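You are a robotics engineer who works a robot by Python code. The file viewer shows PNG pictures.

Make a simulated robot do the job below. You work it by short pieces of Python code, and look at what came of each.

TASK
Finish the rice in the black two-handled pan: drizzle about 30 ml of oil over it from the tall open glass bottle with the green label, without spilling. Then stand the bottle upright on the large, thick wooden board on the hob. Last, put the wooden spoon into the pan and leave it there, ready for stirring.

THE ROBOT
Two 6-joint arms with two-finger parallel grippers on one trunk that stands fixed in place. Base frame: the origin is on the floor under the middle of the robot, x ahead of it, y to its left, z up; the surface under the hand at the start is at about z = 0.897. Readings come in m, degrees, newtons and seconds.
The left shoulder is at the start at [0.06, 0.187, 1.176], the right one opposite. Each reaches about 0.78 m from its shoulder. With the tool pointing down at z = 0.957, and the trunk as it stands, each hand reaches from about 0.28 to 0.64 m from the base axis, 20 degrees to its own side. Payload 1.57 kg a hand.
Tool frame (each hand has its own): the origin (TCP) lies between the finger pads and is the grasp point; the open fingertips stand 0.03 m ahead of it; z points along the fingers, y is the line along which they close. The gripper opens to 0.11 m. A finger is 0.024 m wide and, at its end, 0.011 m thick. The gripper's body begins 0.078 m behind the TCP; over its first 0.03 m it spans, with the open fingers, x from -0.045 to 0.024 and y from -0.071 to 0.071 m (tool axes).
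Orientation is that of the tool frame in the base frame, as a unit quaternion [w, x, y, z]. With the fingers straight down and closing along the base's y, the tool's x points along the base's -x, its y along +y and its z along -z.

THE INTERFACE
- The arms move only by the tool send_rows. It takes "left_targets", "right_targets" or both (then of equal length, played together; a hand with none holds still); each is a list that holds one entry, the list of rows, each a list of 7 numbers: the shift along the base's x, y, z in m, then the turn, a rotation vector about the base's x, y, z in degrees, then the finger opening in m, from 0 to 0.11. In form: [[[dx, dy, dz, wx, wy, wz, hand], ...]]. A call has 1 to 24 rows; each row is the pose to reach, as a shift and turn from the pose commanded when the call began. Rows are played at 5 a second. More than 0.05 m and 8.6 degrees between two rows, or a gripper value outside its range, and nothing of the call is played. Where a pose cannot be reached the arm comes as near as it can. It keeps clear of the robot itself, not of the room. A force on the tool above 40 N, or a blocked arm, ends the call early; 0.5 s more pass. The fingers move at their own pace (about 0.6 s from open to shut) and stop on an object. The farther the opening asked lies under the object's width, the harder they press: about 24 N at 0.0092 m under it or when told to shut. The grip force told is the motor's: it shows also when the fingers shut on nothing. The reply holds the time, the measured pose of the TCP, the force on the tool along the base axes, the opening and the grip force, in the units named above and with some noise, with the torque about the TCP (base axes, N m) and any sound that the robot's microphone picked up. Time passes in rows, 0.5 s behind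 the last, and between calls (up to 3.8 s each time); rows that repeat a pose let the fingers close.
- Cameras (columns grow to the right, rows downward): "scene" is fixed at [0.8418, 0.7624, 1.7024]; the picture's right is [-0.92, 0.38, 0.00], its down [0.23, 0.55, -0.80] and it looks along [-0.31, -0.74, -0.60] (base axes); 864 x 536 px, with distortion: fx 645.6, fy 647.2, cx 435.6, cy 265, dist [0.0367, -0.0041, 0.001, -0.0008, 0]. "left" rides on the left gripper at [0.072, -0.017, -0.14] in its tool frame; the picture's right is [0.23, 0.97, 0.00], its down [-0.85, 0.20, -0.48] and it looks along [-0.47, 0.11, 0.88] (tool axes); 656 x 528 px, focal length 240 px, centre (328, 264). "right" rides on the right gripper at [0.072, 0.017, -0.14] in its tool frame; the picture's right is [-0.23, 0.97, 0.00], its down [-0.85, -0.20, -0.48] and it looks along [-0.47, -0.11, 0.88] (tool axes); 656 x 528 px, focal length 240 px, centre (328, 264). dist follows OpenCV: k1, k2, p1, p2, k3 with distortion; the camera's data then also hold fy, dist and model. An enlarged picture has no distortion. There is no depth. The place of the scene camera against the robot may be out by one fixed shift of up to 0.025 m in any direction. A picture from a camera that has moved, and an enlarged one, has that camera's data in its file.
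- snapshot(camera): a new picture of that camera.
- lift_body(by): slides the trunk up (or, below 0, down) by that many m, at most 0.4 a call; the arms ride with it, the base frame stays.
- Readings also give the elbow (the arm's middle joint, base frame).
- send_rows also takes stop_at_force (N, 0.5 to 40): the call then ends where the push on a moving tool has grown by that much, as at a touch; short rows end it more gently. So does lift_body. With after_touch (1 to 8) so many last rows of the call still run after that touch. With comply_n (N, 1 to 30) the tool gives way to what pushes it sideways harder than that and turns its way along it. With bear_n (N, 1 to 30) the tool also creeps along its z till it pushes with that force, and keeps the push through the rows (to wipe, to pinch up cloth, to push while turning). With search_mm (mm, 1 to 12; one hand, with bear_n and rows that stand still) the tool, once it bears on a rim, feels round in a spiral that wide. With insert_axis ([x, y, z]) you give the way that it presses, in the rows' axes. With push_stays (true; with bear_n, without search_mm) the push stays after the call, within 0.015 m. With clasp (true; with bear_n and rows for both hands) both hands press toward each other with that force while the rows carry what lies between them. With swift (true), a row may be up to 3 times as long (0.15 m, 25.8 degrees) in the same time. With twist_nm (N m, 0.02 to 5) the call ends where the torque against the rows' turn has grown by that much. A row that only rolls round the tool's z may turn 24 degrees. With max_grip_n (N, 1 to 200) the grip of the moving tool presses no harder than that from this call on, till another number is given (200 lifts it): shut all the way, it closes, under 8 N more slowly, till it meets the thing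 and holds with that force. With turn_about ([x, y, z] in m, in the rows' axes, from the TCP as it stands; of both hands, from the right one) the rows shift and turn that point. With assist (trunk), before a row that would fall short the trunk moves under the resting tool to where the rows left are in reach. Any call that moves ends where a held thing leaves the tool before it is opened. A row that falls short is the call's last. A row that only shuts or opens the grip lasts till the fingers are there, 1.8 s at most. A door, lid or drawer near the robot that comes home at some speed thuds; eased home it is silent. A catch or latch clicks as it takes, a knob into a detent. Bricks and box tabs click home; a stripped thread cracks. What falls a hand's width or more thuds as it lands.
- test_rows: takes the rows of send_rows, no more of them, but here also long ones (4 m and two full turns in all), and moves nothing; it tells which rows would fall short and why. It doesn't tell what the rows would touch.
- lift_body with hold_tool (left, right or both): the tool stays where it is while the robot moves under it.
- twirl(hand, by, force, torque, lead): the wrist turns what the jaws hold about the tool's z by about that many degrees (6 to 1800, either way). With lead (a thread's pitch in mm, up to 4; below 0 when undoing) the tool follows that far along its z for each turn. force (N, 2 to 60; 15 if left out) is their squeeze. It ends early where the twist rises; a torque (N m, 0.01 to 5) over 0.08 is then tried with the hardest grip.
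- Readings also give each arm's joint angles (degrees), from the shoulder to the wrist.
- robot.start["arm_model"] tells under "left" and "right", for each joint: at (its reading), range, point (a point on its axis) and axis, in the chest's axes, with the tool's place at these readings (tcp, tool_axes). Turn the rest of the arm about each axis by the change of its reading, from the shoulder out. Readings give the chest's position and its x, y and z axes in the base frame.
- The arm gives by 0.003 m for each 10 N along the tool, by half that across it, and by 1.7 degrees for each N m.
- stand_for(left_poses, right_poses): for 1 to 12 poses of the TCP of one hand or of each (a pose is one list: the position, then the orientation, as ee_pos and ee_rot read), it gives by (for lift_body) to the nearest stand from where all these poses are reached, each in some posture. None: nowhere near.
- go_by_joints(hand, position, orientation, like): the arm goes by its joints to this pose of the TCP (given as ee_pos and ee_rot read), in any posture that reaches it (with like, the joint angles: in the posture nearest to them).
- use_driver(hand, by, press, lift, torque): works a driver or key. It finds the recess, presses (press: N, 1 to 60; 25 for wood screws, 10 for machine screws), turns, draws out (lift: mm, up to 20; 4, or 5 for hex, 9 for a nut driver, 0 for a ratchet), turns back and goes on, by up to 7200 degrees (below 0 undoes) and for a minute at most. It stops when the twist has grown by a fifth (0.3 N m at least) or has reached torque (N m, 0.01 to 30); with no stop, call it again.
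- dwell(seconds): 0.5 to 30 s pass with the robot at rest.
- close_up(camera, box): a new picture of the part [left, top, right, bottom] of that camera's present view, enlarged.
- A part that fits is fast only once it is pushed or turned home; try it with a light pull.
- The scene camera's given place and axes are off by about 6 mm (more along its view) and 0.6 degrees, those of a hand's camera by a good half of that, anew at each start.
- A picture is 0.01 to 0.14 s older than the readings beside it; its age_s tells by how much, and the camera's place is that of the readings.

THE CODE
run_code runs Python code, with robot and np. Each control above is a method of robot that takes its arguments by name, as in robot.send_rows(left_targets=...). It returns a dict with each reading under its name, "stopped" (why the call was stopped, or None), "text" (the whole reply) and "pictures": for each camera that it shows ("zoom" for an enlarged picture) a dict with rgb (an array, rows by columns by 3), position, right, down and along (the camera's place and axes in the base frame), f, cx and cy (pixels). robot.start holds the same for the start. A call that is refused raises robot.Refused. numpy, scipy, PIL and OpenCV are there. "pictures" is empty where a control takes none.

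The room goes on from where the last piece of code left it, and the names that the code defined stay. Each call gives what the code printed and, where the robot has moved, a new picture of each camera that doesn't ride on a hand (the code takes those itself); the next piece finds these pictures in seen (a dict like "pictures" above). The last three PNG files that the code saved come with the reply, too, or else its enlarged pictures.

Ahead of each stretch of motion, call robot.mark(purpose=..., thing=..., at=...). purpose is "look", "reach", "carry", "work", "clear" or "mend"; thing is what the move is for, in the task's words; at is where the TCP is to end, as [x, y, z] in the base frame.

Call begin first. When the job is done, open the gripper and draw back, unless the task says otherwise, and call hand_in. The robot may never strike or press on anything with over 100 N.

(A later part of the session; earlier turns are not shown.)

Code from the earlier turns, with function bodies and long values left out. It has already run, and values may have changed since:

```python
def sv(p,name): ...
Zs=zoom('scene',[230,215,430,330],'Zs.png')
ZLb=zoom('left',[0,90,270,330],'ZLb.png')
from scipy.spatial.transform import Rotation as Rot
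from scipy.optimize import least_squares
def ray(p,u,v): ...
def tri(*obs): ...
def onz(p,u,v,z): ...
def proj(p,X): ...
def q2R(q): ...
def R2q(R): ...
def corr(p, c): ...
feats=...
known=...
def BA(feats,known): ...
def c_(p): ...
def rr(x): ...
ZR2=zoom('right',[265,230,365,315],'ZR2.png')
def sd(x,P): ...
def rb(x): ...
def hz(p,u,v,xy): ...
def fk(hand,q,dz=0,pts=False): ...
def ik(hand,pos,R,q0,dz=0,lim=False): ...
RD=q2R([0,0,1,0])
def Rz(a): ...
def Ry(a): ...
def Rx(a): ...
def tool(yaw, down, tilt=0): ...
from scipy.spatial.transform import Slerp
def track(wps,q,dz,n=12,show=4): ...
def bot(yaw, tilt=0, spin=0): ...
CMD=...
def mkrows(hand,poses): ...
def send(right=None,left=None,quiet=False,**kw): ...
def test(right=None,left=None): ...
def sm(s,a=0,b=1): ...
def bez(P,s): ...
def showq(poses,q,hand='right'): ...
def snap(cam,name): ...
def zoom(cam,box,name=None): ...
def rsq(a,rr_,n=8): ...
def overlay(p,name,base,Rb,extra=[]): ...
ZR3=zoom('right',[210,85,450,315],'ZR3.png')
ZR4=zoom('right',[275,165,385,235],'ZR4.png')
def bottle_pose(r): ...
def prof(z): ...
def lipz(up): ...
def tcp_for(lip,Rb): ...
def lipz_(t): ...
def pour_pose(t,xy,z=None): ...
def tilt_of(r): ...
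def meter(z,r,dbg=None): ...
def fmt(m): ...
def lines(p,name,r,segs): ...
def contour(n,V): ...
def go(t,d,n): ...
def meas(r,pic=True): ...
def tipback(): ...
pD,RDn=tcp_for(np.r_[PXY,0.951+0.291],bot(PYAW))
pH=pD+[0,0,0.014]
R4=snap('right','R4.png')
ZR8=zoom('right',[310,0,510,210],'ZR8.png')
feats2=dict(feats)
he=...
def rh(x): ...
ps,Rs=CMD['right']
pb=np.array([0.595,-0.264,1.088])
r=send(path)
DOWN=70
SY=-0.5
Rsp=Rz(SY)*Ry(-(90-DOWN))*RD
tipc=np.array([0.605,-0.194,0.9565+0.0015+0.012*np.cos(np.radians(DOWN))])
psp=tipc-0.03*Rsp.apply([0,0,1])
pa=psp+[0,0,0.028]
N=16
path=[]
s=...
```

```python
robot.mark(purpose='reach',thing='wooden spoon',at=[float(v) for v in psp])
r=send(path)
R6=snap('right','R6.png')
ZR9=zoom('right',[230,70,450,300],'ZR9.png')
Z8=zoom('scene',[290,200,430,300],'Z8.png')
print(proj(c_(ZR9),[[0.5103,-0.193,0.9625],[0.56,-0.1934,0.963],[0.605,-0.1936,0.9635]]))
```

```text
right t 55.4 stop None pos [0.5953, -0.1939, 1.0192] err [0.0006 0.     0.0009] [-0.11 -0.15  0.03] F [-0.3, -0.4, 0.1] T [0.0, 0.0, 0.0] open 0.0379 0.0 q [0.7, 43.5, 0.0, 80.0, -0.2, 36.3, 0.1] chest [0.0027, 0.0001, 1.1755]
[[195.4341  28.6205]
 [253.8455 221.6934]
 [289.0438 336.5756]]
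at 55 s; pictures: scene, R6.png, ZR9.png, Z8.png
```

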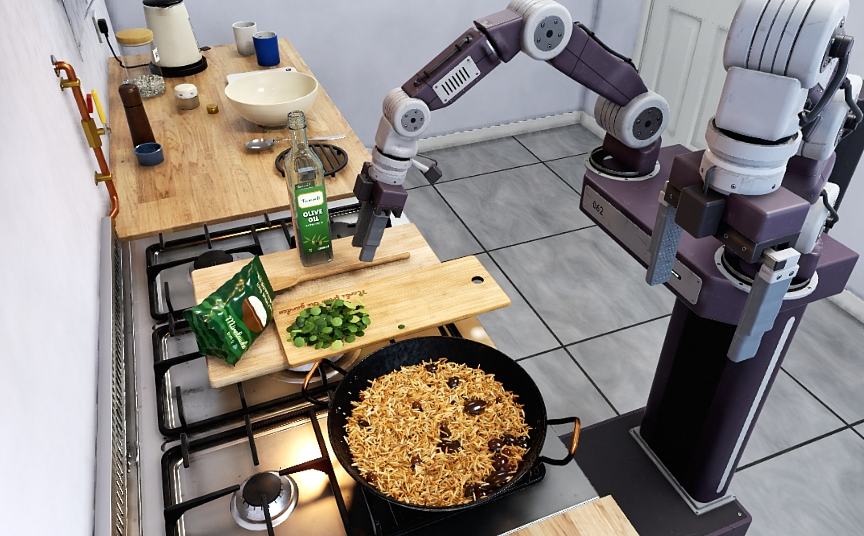

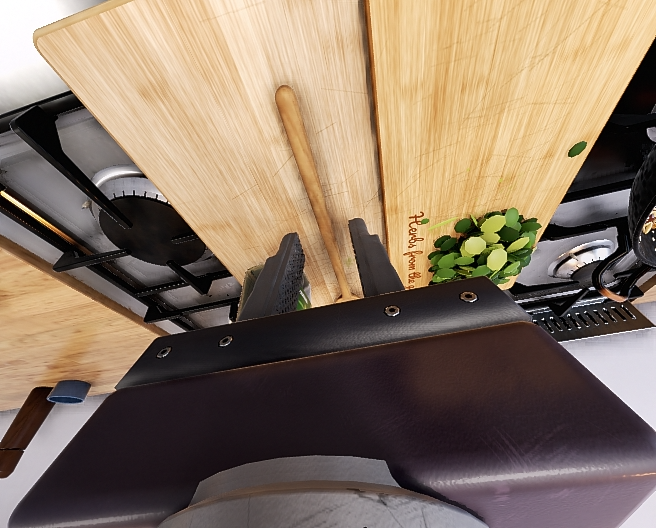

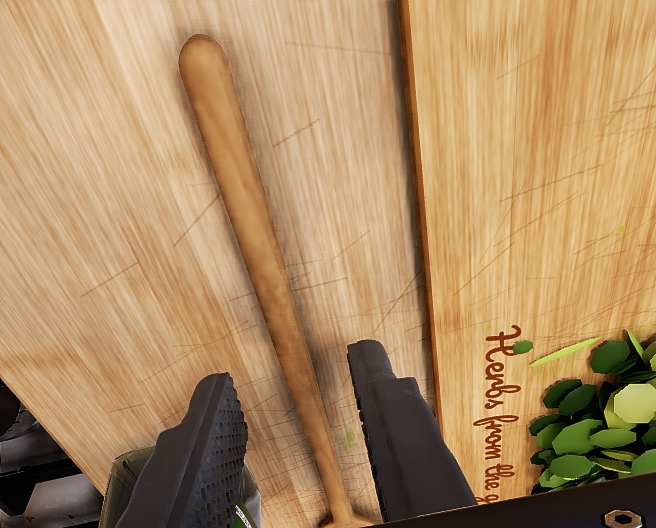

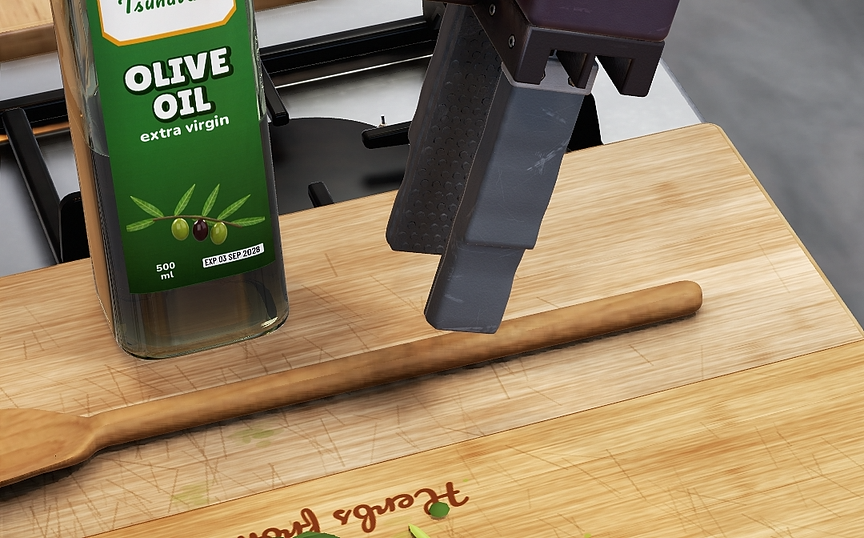

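```python
feats3=dict(feats2)
feats3['tip']=feats2['tip']+[(ZR9,199,34)]
feats3['leaf']=feats2['leaf']+[(ZR9,523,347)]
feats3['stain1']=feats2['stain1']+[(ZR9,348,440)]
feats3['corner']=feats2['corner']+[(R6,35,39)]
feats3['leaf2']=[(Zs,739,504),(R6,577,149)]
Rt=q2R(r['right_ee_rot']);pt=np.array(r['right_ee_pos'])
known3=known+[(Z8,468,331,pt+Rt.apply([0,0.019+0.011,0.03]))]
CC,PP=BA(feats3,known3)
s=least_squares(rh,[-0.195,0.96,-0.197,0.96,0.007,0.005]);print(s.x)
zbd=(PP['stain1'][2]+PP['corner'][2])/2;print('board',zbd)
psp[2]=zbd+0.0005+0.012*np.cos(np.radians(DOWN))+0.03*np.sin(np.radians(DOWN))
Rsp=CMD['right'][1]
path=[(pa+(psp-pa)*k/6,Rsp,0.036-0.008*k/6) for k in range(1,7)]
r=send(path,stop_at_force=5)
Z9=zoom('scene',[320,225,420,290],'Z9.png')
ZR10=zoom('right',[250,150,410,300],'ZR10.png')
```

```text
cost 22.579929978964696 138 1.8764678769269023
{'scene': array([-0.0034,  0.0114,  0.0281,  0.0008, -0.0068, -0.0009]), 'left': array([-0.0022, -0.001 ,  0.0006,  0.0007, -0.0015,  0.0005]), 'right': array([ 0.0021,  0.    ,  0.0015, -0.0048,  0.001 ,  0.0053])}
tip [ 0.5107 -0.1928  0.9622]
hole [ 0.4271 -0.071   0.9639]
corner [ 0.465  -0.3052  0.954 ]
obig [0.5502 0.1823 0.9518]
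ored [0.6634 0.2396 0.9557]
ored2 [0.6291 0.1519 0.9574]
ored3 [0.7263 0.2462 0.9618]
oblk [0.5813 0.0927 0.9576]
leaf [ 0.6322 -0.1084  0.9666]
lab_olive [ 0.5941 -0.2469  1.0089]
lab_tl [ 0.6194 -0.2463  1.12  ]
lab_bl [ 0.6202 -0.2451  0.9869]
H [ 0.6218 -0.1207  0.9658]
stain1 [ 0.6747 -0.1822  0.9562]
stain2 [ 0.7035 -0.1575  0.9568]
bagtop [ 0.7867 -0.1686  1.0555]
baglow [ 0.7711 -0.1607  0.9671]
leaf2 [ 0.5965 -0.0042  0.9659]
[-0.1939  0.9617 -0.1944  0.9641  0.006   0.0053]
board 0.9551355375619599
right t 57.2 stop None pos [0.594, -0.1935, 0.9892] err [-0.0007  0.0004  0.0013] [-0.22 -0.03  0.01] F [-0.2, -0.1, -0.3] T [-0.02, 0.0, -0.04] open 0.0278 0.1 q [0.7, 46.6, 0.0, 81.4, -0.4, 31.9, 0.3] chest [0.0028, 0.0001, 1.1755]
at 57 s; pictures: scene, Z9.png, ZR10.png
```

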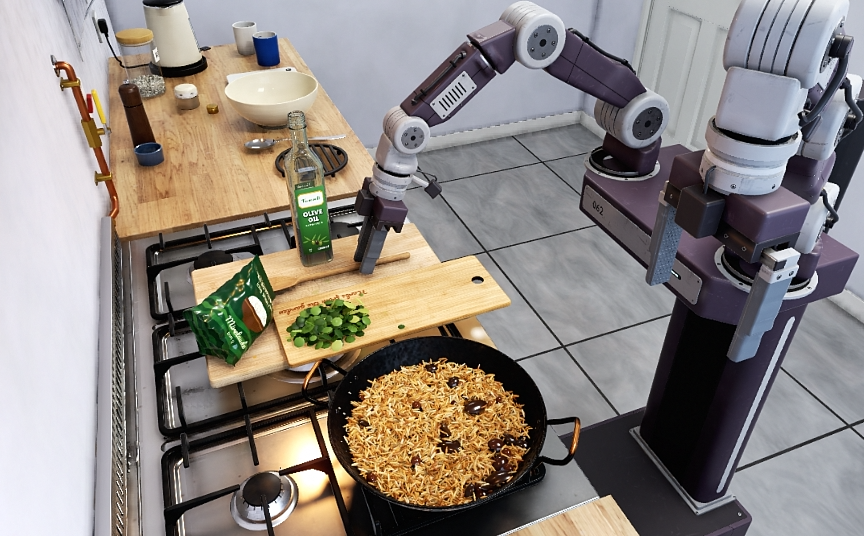

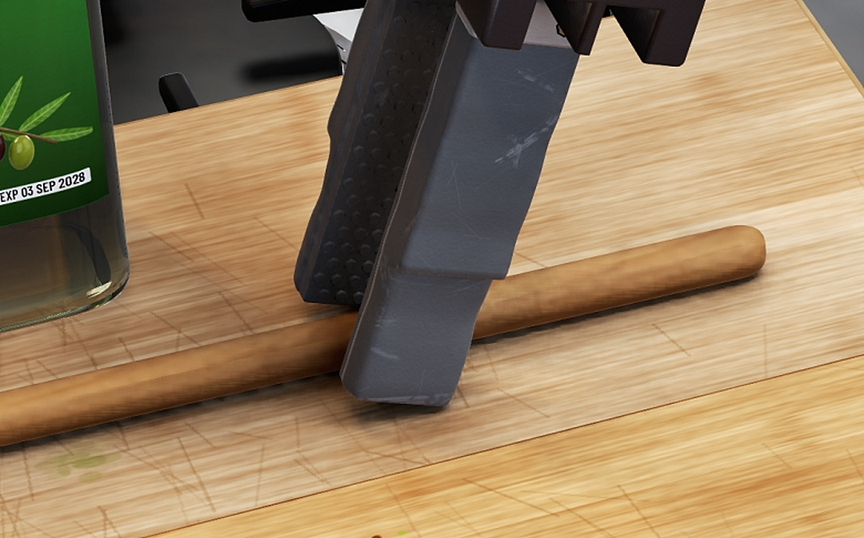

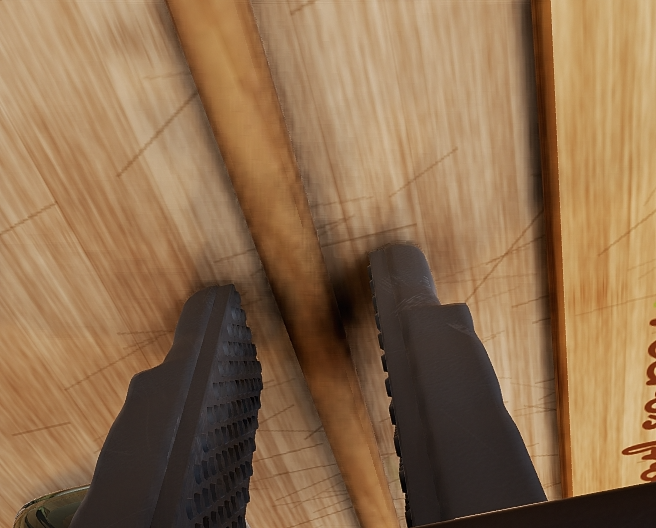

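```python
ps=psp+[0,0,-0.0007]
r=send([(ps,Rsp,0.016),(ps,Rsp,0.0)])
rS=r
s=least_squares(rr,[0.6,0.2,1.0,0.17]);PAN=s.x;print('pan',PAN)
Tp=np.array(r['right_ee_pos']);TR=q2R(r['right_ee_rot'])
SPN=TR.inv().apply(np.array([[0.5107,-0.1935,0.9617],[0.5757,-0.1936,0.9624],[0.765,-0.195,0.956],[0.81,-0.195,0.968],[0.762,-0.170,0.967],[0.765,-0.219,0.967]])-Tp) # end, rim contact, bowl underside, tip, left, right
AZ=35;SL=8.5
Rf=Rz(AZ)*Ry(-(90-DOWN-SL))*RD
rimp=np.r_[PAN[:2]-PAN[3]*Rz(AZ).apply([1,0,0])[:2],PAN[2]+0.0065]
pf=rimp-Rf.apply(SPN[1]);print(pf,'\n',pf+Rf.apply(SPN))
ph=pf+[0,0,0.018]
N=24;path=[]
for k in range(1,N+1):
    s=k/N;w=sm(s,0.22,0.9);a=sm(s,0,0.3)
    p=np.array([ps[0]-0.055*a+(ph[0]-ps[0]+0.055)*w,ps[1]+0.003*a+(ph[1]-ps[1]-0.003)*w,ps[2]+0.08*np.sin(min(1,s/0.4)*np.pi/2)**1.5+(ph[2]-ps[2]-0.08)*sm(s,0.72,1)])
    path.append((p,Rz(-0.74+(AZ+0.74)*w)*Ry(-(90-DOWN-SL*sm(s,0.68,1)))*RD,0.0))
showq(path[1::2],np.array(r['right_joint angles']))
for p,R,o in path[1::2]: print((p+R.apply(SPN[[0,2,3,5]])).round(3).tolist())
test(path)
ZR11=zoom('right',[230,50,450,300],'ZR11.png')
```

```text
right t 58.2 stop None pos [0.5942, -0.1938, 0.9888] err [-0.0005  0.0001  0.0016] [ 0.03  0.08 -0.07] F [-0.7, 0.0, 2.2] T [0.01, -0.02, 0.01] open 0.011 23.6 q [0.9, 46.8, 0.0, 81.2, 0.4, 31.9, -0.5] chest [0.0024, 0.0002, 1.1755]
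pan [0.6171 0.2    0.9909 0.1478]
[0.5141 0.128  1.0208] 
 [[0.4437 0.0776 1.0062]
 [0.496  0.1152 0.9974]
 [0.6479 0.2231 0.9633]
 [0.6854 0.2502 0.9686]
 [0.6322 0.2426 0.9747]
 [0.6632 0.2046 0.9741]]
   [ 0.584 -0.193  1.002] [ 1. 44. 84. -0. 32.  0.] 0.0
   [ 0.563 -0.192  1.025] [ 1. 37. 91. -0. 32.  0.] 0.0
   [ 0.544 -0.189  1.048] [ 0. 32. 95. -0. 33.  0.] 0.0
   [ 0.538 -0.167  1.063] [-2. 29. 96. -0. 35.  1.] 0.0
   [ 0.535 -0.126  1.067] [-7. 29. 95. -1. 36.  1.] 0.0
   [ 0.53  -0.073  1.067] [-14.  30.  93.  -1.  37.   2.] 0.0
   [ 0.526 -0.015  1.067] [-21.  32.  89.  -1.  38.   2.] 0.0
   [0.521 0.041 1.067] [-27.  36.  83.  -1.  41.   2.] 0.0
   [0.517 0.088 1.066] [-31.  41.  74.  -0.  46.   1.] 0.0
   [0.515 0.119 1.057] [-34.  47.  63.   0.  54.  -0.] 0.0
   [0.514 0.128 1.045] [-35.  53.  54.   0.  60.  -0.] 0.0
   [0.514 0.128 1.039] [-35.  55.  51.   0.  63.  -0.] 0.0
[[0.501, -0.193, 0.975], [0.755, -0.194, 0.969], [0.8, -0.194, 0.981], [0.755, -0.218, 0.98]]
[[0.479, -0.192, 0.998], [0.734, -0.193, 0.993], [0.779, -0.193, 1.005], [0.734, -0.217, 1.004]]
[[0.46, -0.189, 1.021], [0.715, -0.19, 1.015], [0.759, -0.19, 1.027], [0.715, -0.214, 1.026]]
[[0.454, -0.171, 1.036], [0.709, -0.16, 1.031], [0.753, -0.158, 1.043], [0.71, -0.184, 1.042]]
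[[0.452, -0.137, 1.04], [0.704, -0.106, 1.035], [0.749, -0.1, 1.047], [0.707, -0.13, 1.046]]
[[0.449, -0.092, 1.04], [0.697, -0.035, 1.035], [0.741, -0.025, 1.047], [0.702, -0.059, 1.046]]
[[0.447, -0.043, 1.04], [0.687, 0.042, 1.035], [0.729, 0.057, 1.047], [0.695, 0.019, 1.046]]
[[0.446, 0.005, 1.04], [0.675, 0.115, 1.035], [0.715, 0.135, 1.047], [0.686, 0.094, 1.046]]
[[0.445, 0.045, 1.041], [0.663, 0.176, 1.031], [0.702, 0.199, 1.042], [0.676, 0.155, 1.042]]
[[0.445, 0.071, 1.036], [0.653, 0.214, 1.013], [0.691, 0.241, 1.022], [0.668, 0.195, 1.024]]
[[0.444, 0.078, 1.028], [0.649, 0.224, 0.991], [0.686, 0.251, 0.998], [0.664, 0.205, 1.002]]
[[0.444, 0.078, 1.024], [0.648, 0.223, 0.981], [0.685, 0.25, 0.987], [0.663, 0.205, 0.992]]
every row is in reach
at 58 s; pictures: scene, ZR11.png
```

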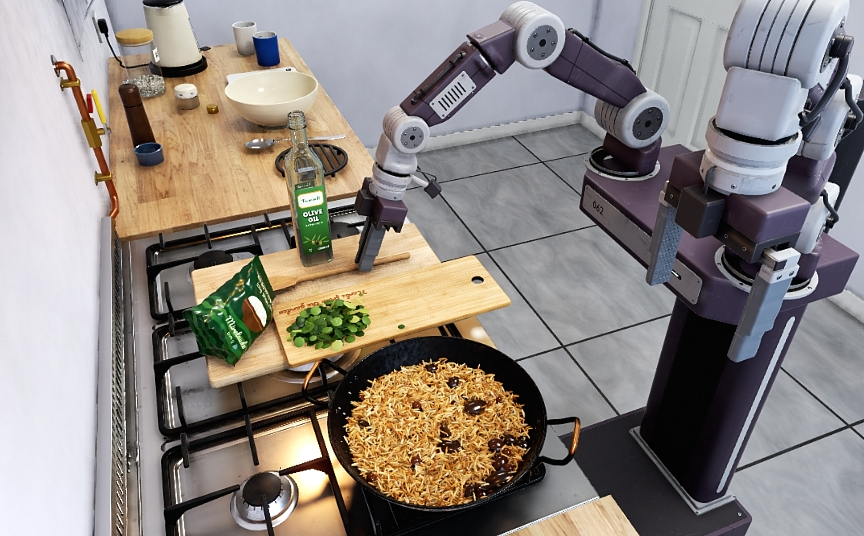

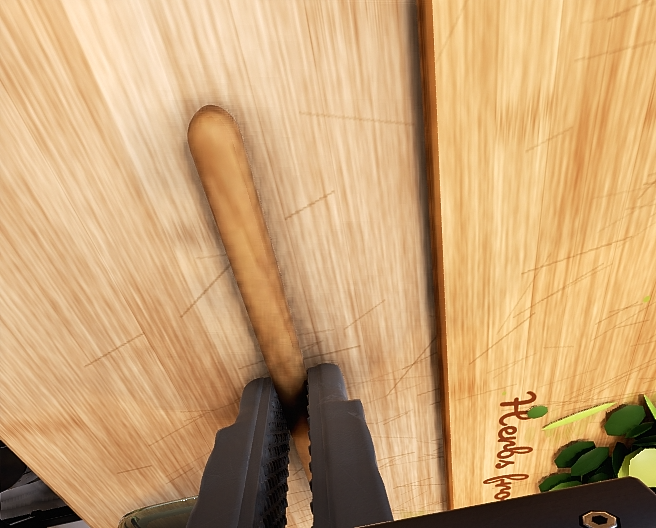

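```python
robot.mark(purpose='carry',thing='wooden spoon, into the pan',at=[float(v) for v in pf])
pl=ps+[-0.055,0.003,0.075]
r=send([(ps+(pl-ps)*sm(k/7),Rsp,0.0) for k in range(1,8)])
Z10=zoom('scene',[230,170,470,330],'Z10.png')
print(proj(c_(Z10),np.array(r['right_ee_pos'])+q2R(r['right_ee_rot']).apply(SPN)))
ZR12=zoom('right',[230,50,450,300],'ZR12.png')
```

```text
right t 60.0 stop None pos [0.5391, -0.1912, 1.0631] err [-0.0006 -0.0003  0.0009] [ 0.03  0.08 -0.07] F [-0.3, -1.1, -1.1] T [0.0, 0.03, 0.01] open 0.011 24.1 q [0.6, 29.3, 0.0, 95.3, 0.1, 35.5, 0.1] chest [0.0025, 0.0001, 1.1755]
[[725.9419 154.4173]
 [614.5134 177.8515]
 [269.0008 263.1414]
 [178.2106 263.2798]
 [283.1526 270.3878]
 [256.0604 221.3719]]
at 60 s; pictures: scene, Z10.png, ZR12.png
```

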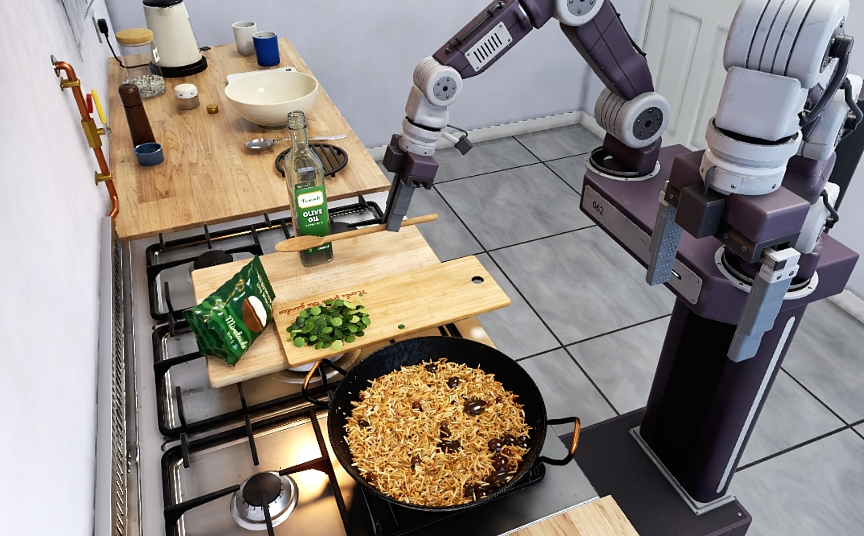

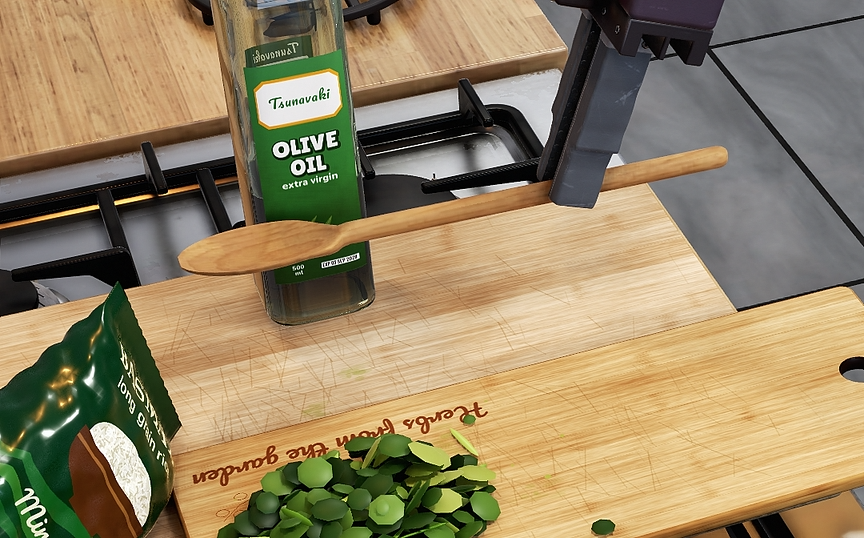

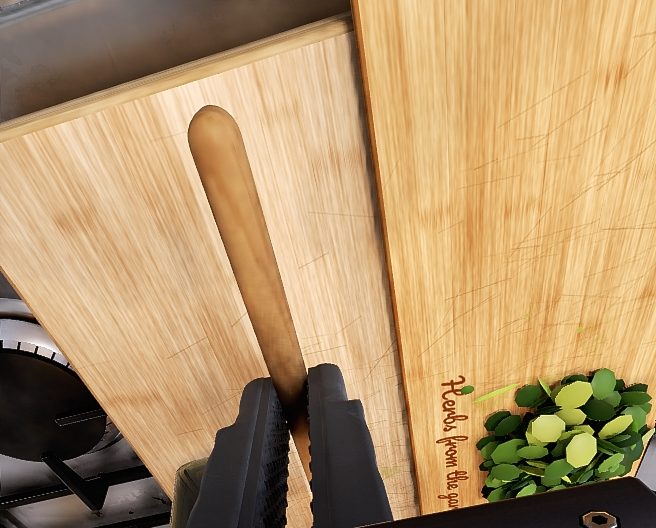

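```python
SL=9.5
Rf=Rz(AZ)*Ry(-(90-DOWN-SL))*RD
pf=rimp-Rf.apply(SPN[1]);ph=pf+[0,0,0.014]
N=17;path=[]
for k in range(1,N+1):
    s=k/N;w=sm(s,0,0.85);v=sm(s,0.6,1)
    p=pl*(1-w)+ph*w;p[2]=pl[2]*(1-v)+ph[2]*v
    path.append((p,Rz(-0.74+(AZ+0.74)*w)*Ry(-(90-DOWN-SL*v))*RD,0.0))
r=send(path)
Z11=zoom('scene',[330,310,590,510],'Z11.png')
R7=snap('right','R7.png')
ZL3=zoom('left',[90,150,310,320],'ZL3.png')
```

```text
right t 63.7 stop None pos [0.5137, 0.1288, 1.0356] err [-0.0007  0.0006  0.0012] [0.1  0.18 0.21] F [0.1, 0.1, -0.6] T [-0.02, 0.05, 0.04] open 0.011 23.7 q [-34.7, 55.9, 0.0, 48.9, 0.3, 64.8, -0.7] chest [0.0011, 0.0008, 1.1753]
at 64 s; pictures: scene, Z11.png, R7.png, ZL3.png
```

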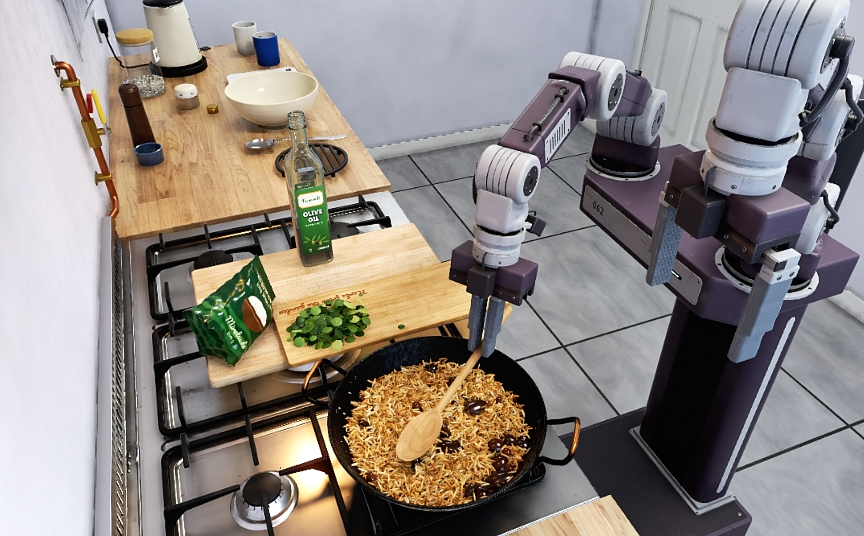

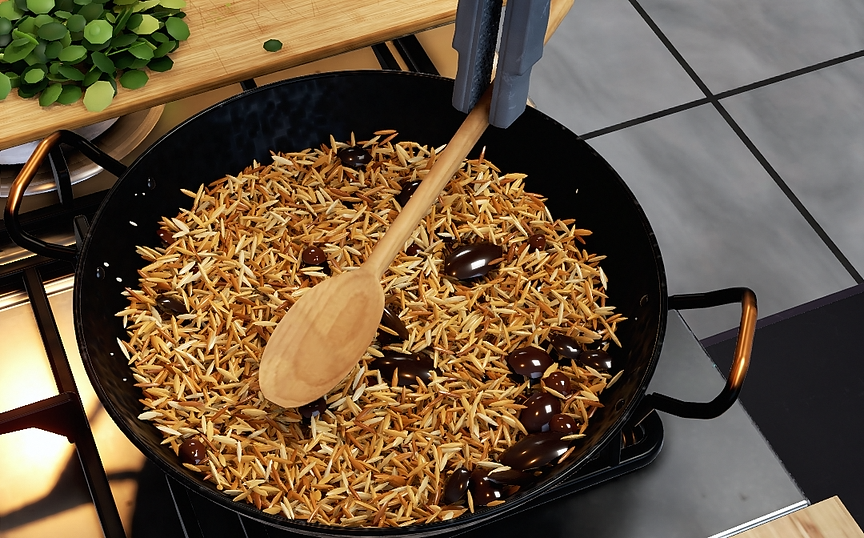

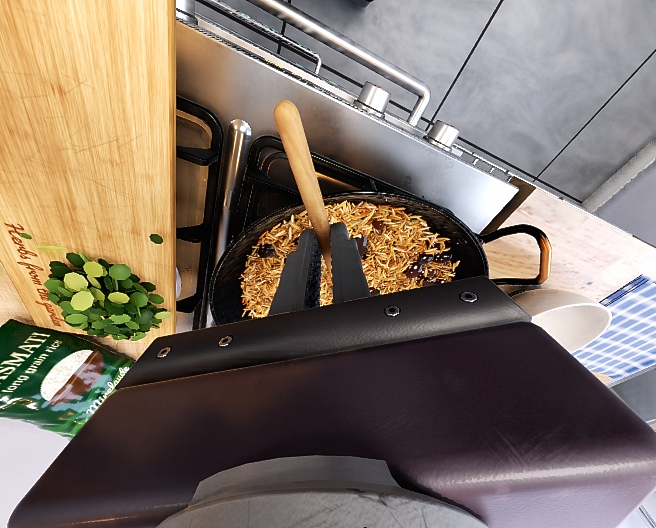

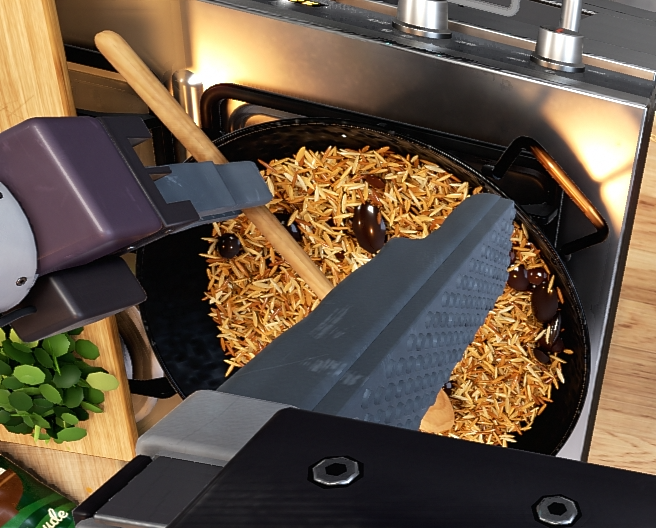

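```python
path=[(ph+[0,0,-0.0155*k/5],Rf,0.0) for k in range(1,6)]
r=send(path,stop_at_force=3)
Z12=zoom('scene',[330,310,590,510],'Z12.png')
ZR13=zoom('right',[230,50,450,300],'ZR13.png')
```

```text
right t 66.2 stop stopped in row 5 (right hand): the force on the tool changed by as much as was asked; the commanded pose now lies on the row's line, as far along as the tool got pos [0.513, 0.1271, 1.0225] err [-0.0014 -0.0011  0.0036] [0.14 0.07 0.21] F [1.1, -0.3, 0.7] T [-0.01, 0.01, -0.02] open 0.011 23.8 q [-34.6, 56.3, 0.0, 51.5, 0.3, 61.6, -0.7] chest [0.001, 0.0008, 1.1753]
at 67 s; pictures: scene, Z12.png, ZR13.png
```

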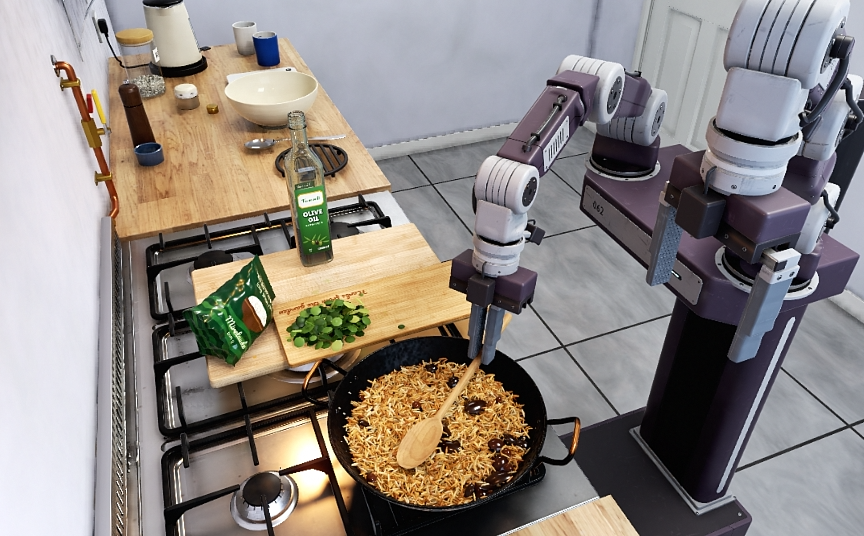

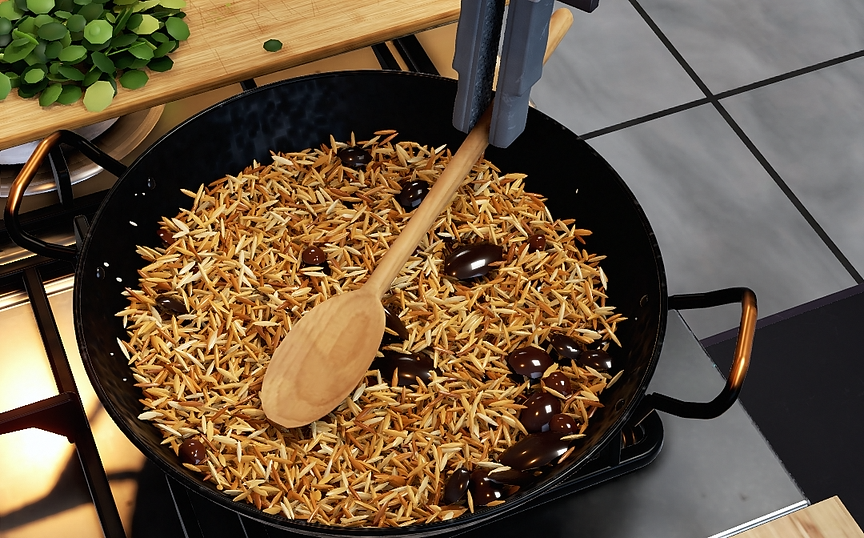

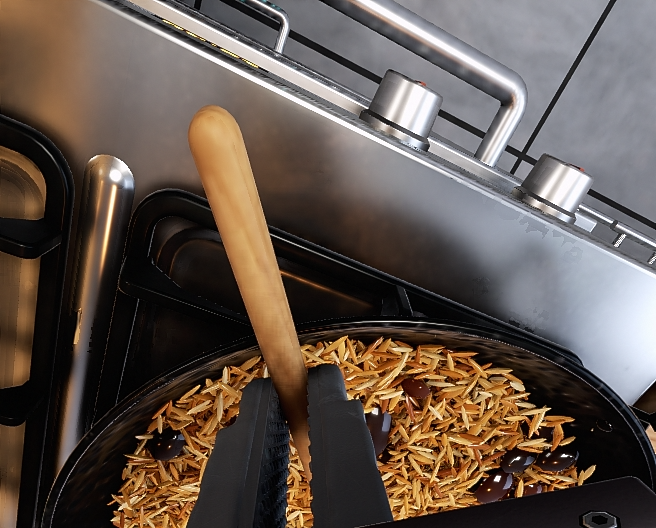

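```python
ps,Rs=CMD['right']
pr=np.array([0.44,0.0,1.17])
robot.mark(purpose='clear',thing='wooden spoon left in the pan',at=[float(v) for v in pr])
path=[(ps,Rs,0.015),(ps,Rs,0.025),(ps,Rs,0.04)]
for k in range(1,13):
    s=k/12
    path.append((bez([ps,ps+[0,0,0.07],ps+[0,0,0.13],pr],sm(s)),Rz(-9*sm(s,0.4,1))*Rs,0.04+0.04*sm(s,0.35,1)))
r=send(path)
Z13=zoom('scene',[290,290,600,530],'Z13.png')
Z14=zoom('scene',[170,80,530,400],'Z14.png')
R8=snap('right','R8.png')
```

```text
right t 71.1 stop None pos [0.4408, 0.001, 1.168] err [ 0.0008  0.001  -0.002 ] [ 0.01  0.01 -0.19] F [-0.4, 0.6, 0.1] T [0.01, 0.02, 0.04] open 0.0785 0.0 q [-26.1, 19.4, 0.0, 84.1, 0.1, 65.9, 0.1] chest [0.0007, 0.0019, 1.1759]
at 72 s; pictures: scene, Z13.png, Z14.png, R8.png
```

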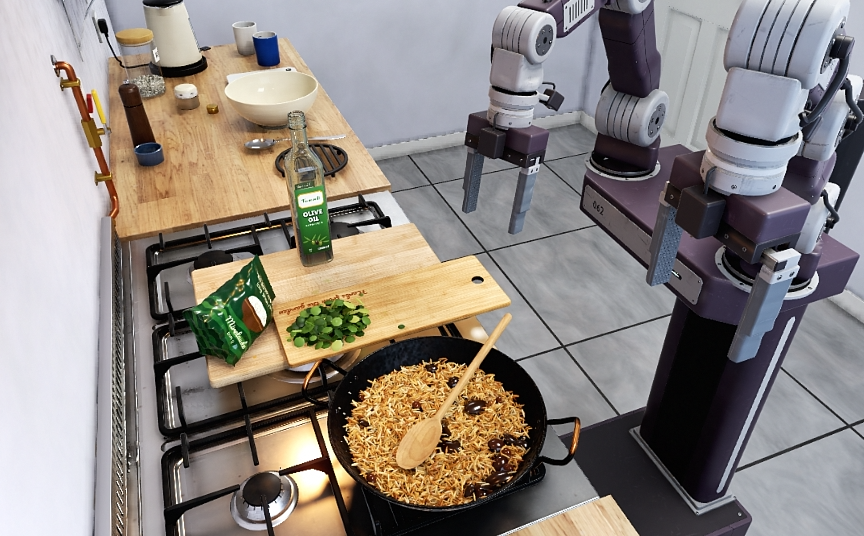

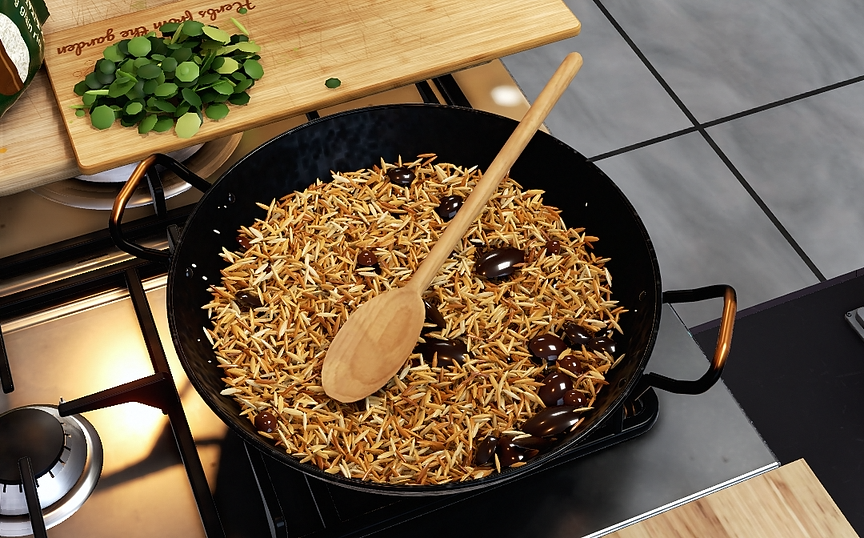

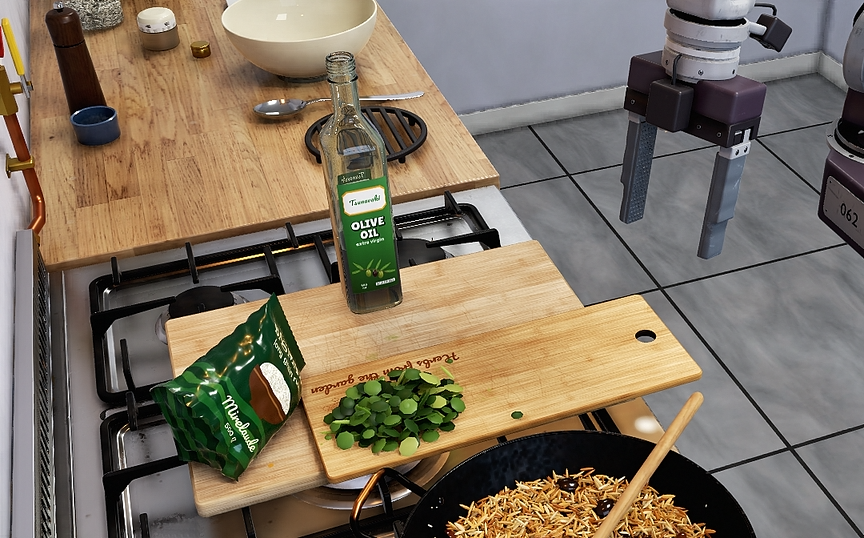

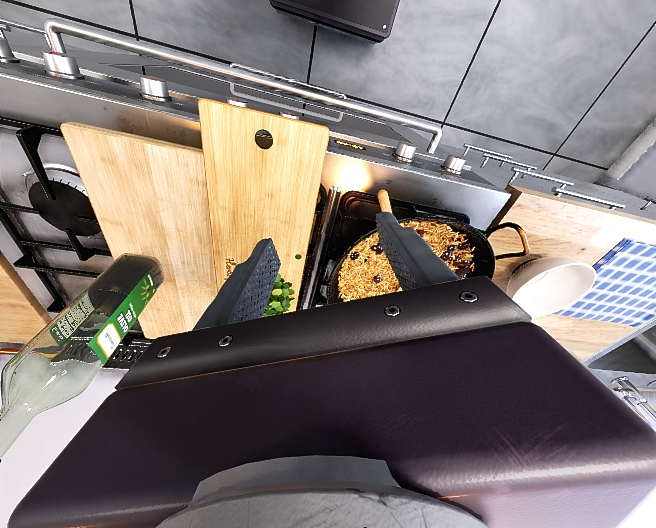

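Request:
hand_in()

```text
Handed in.
```

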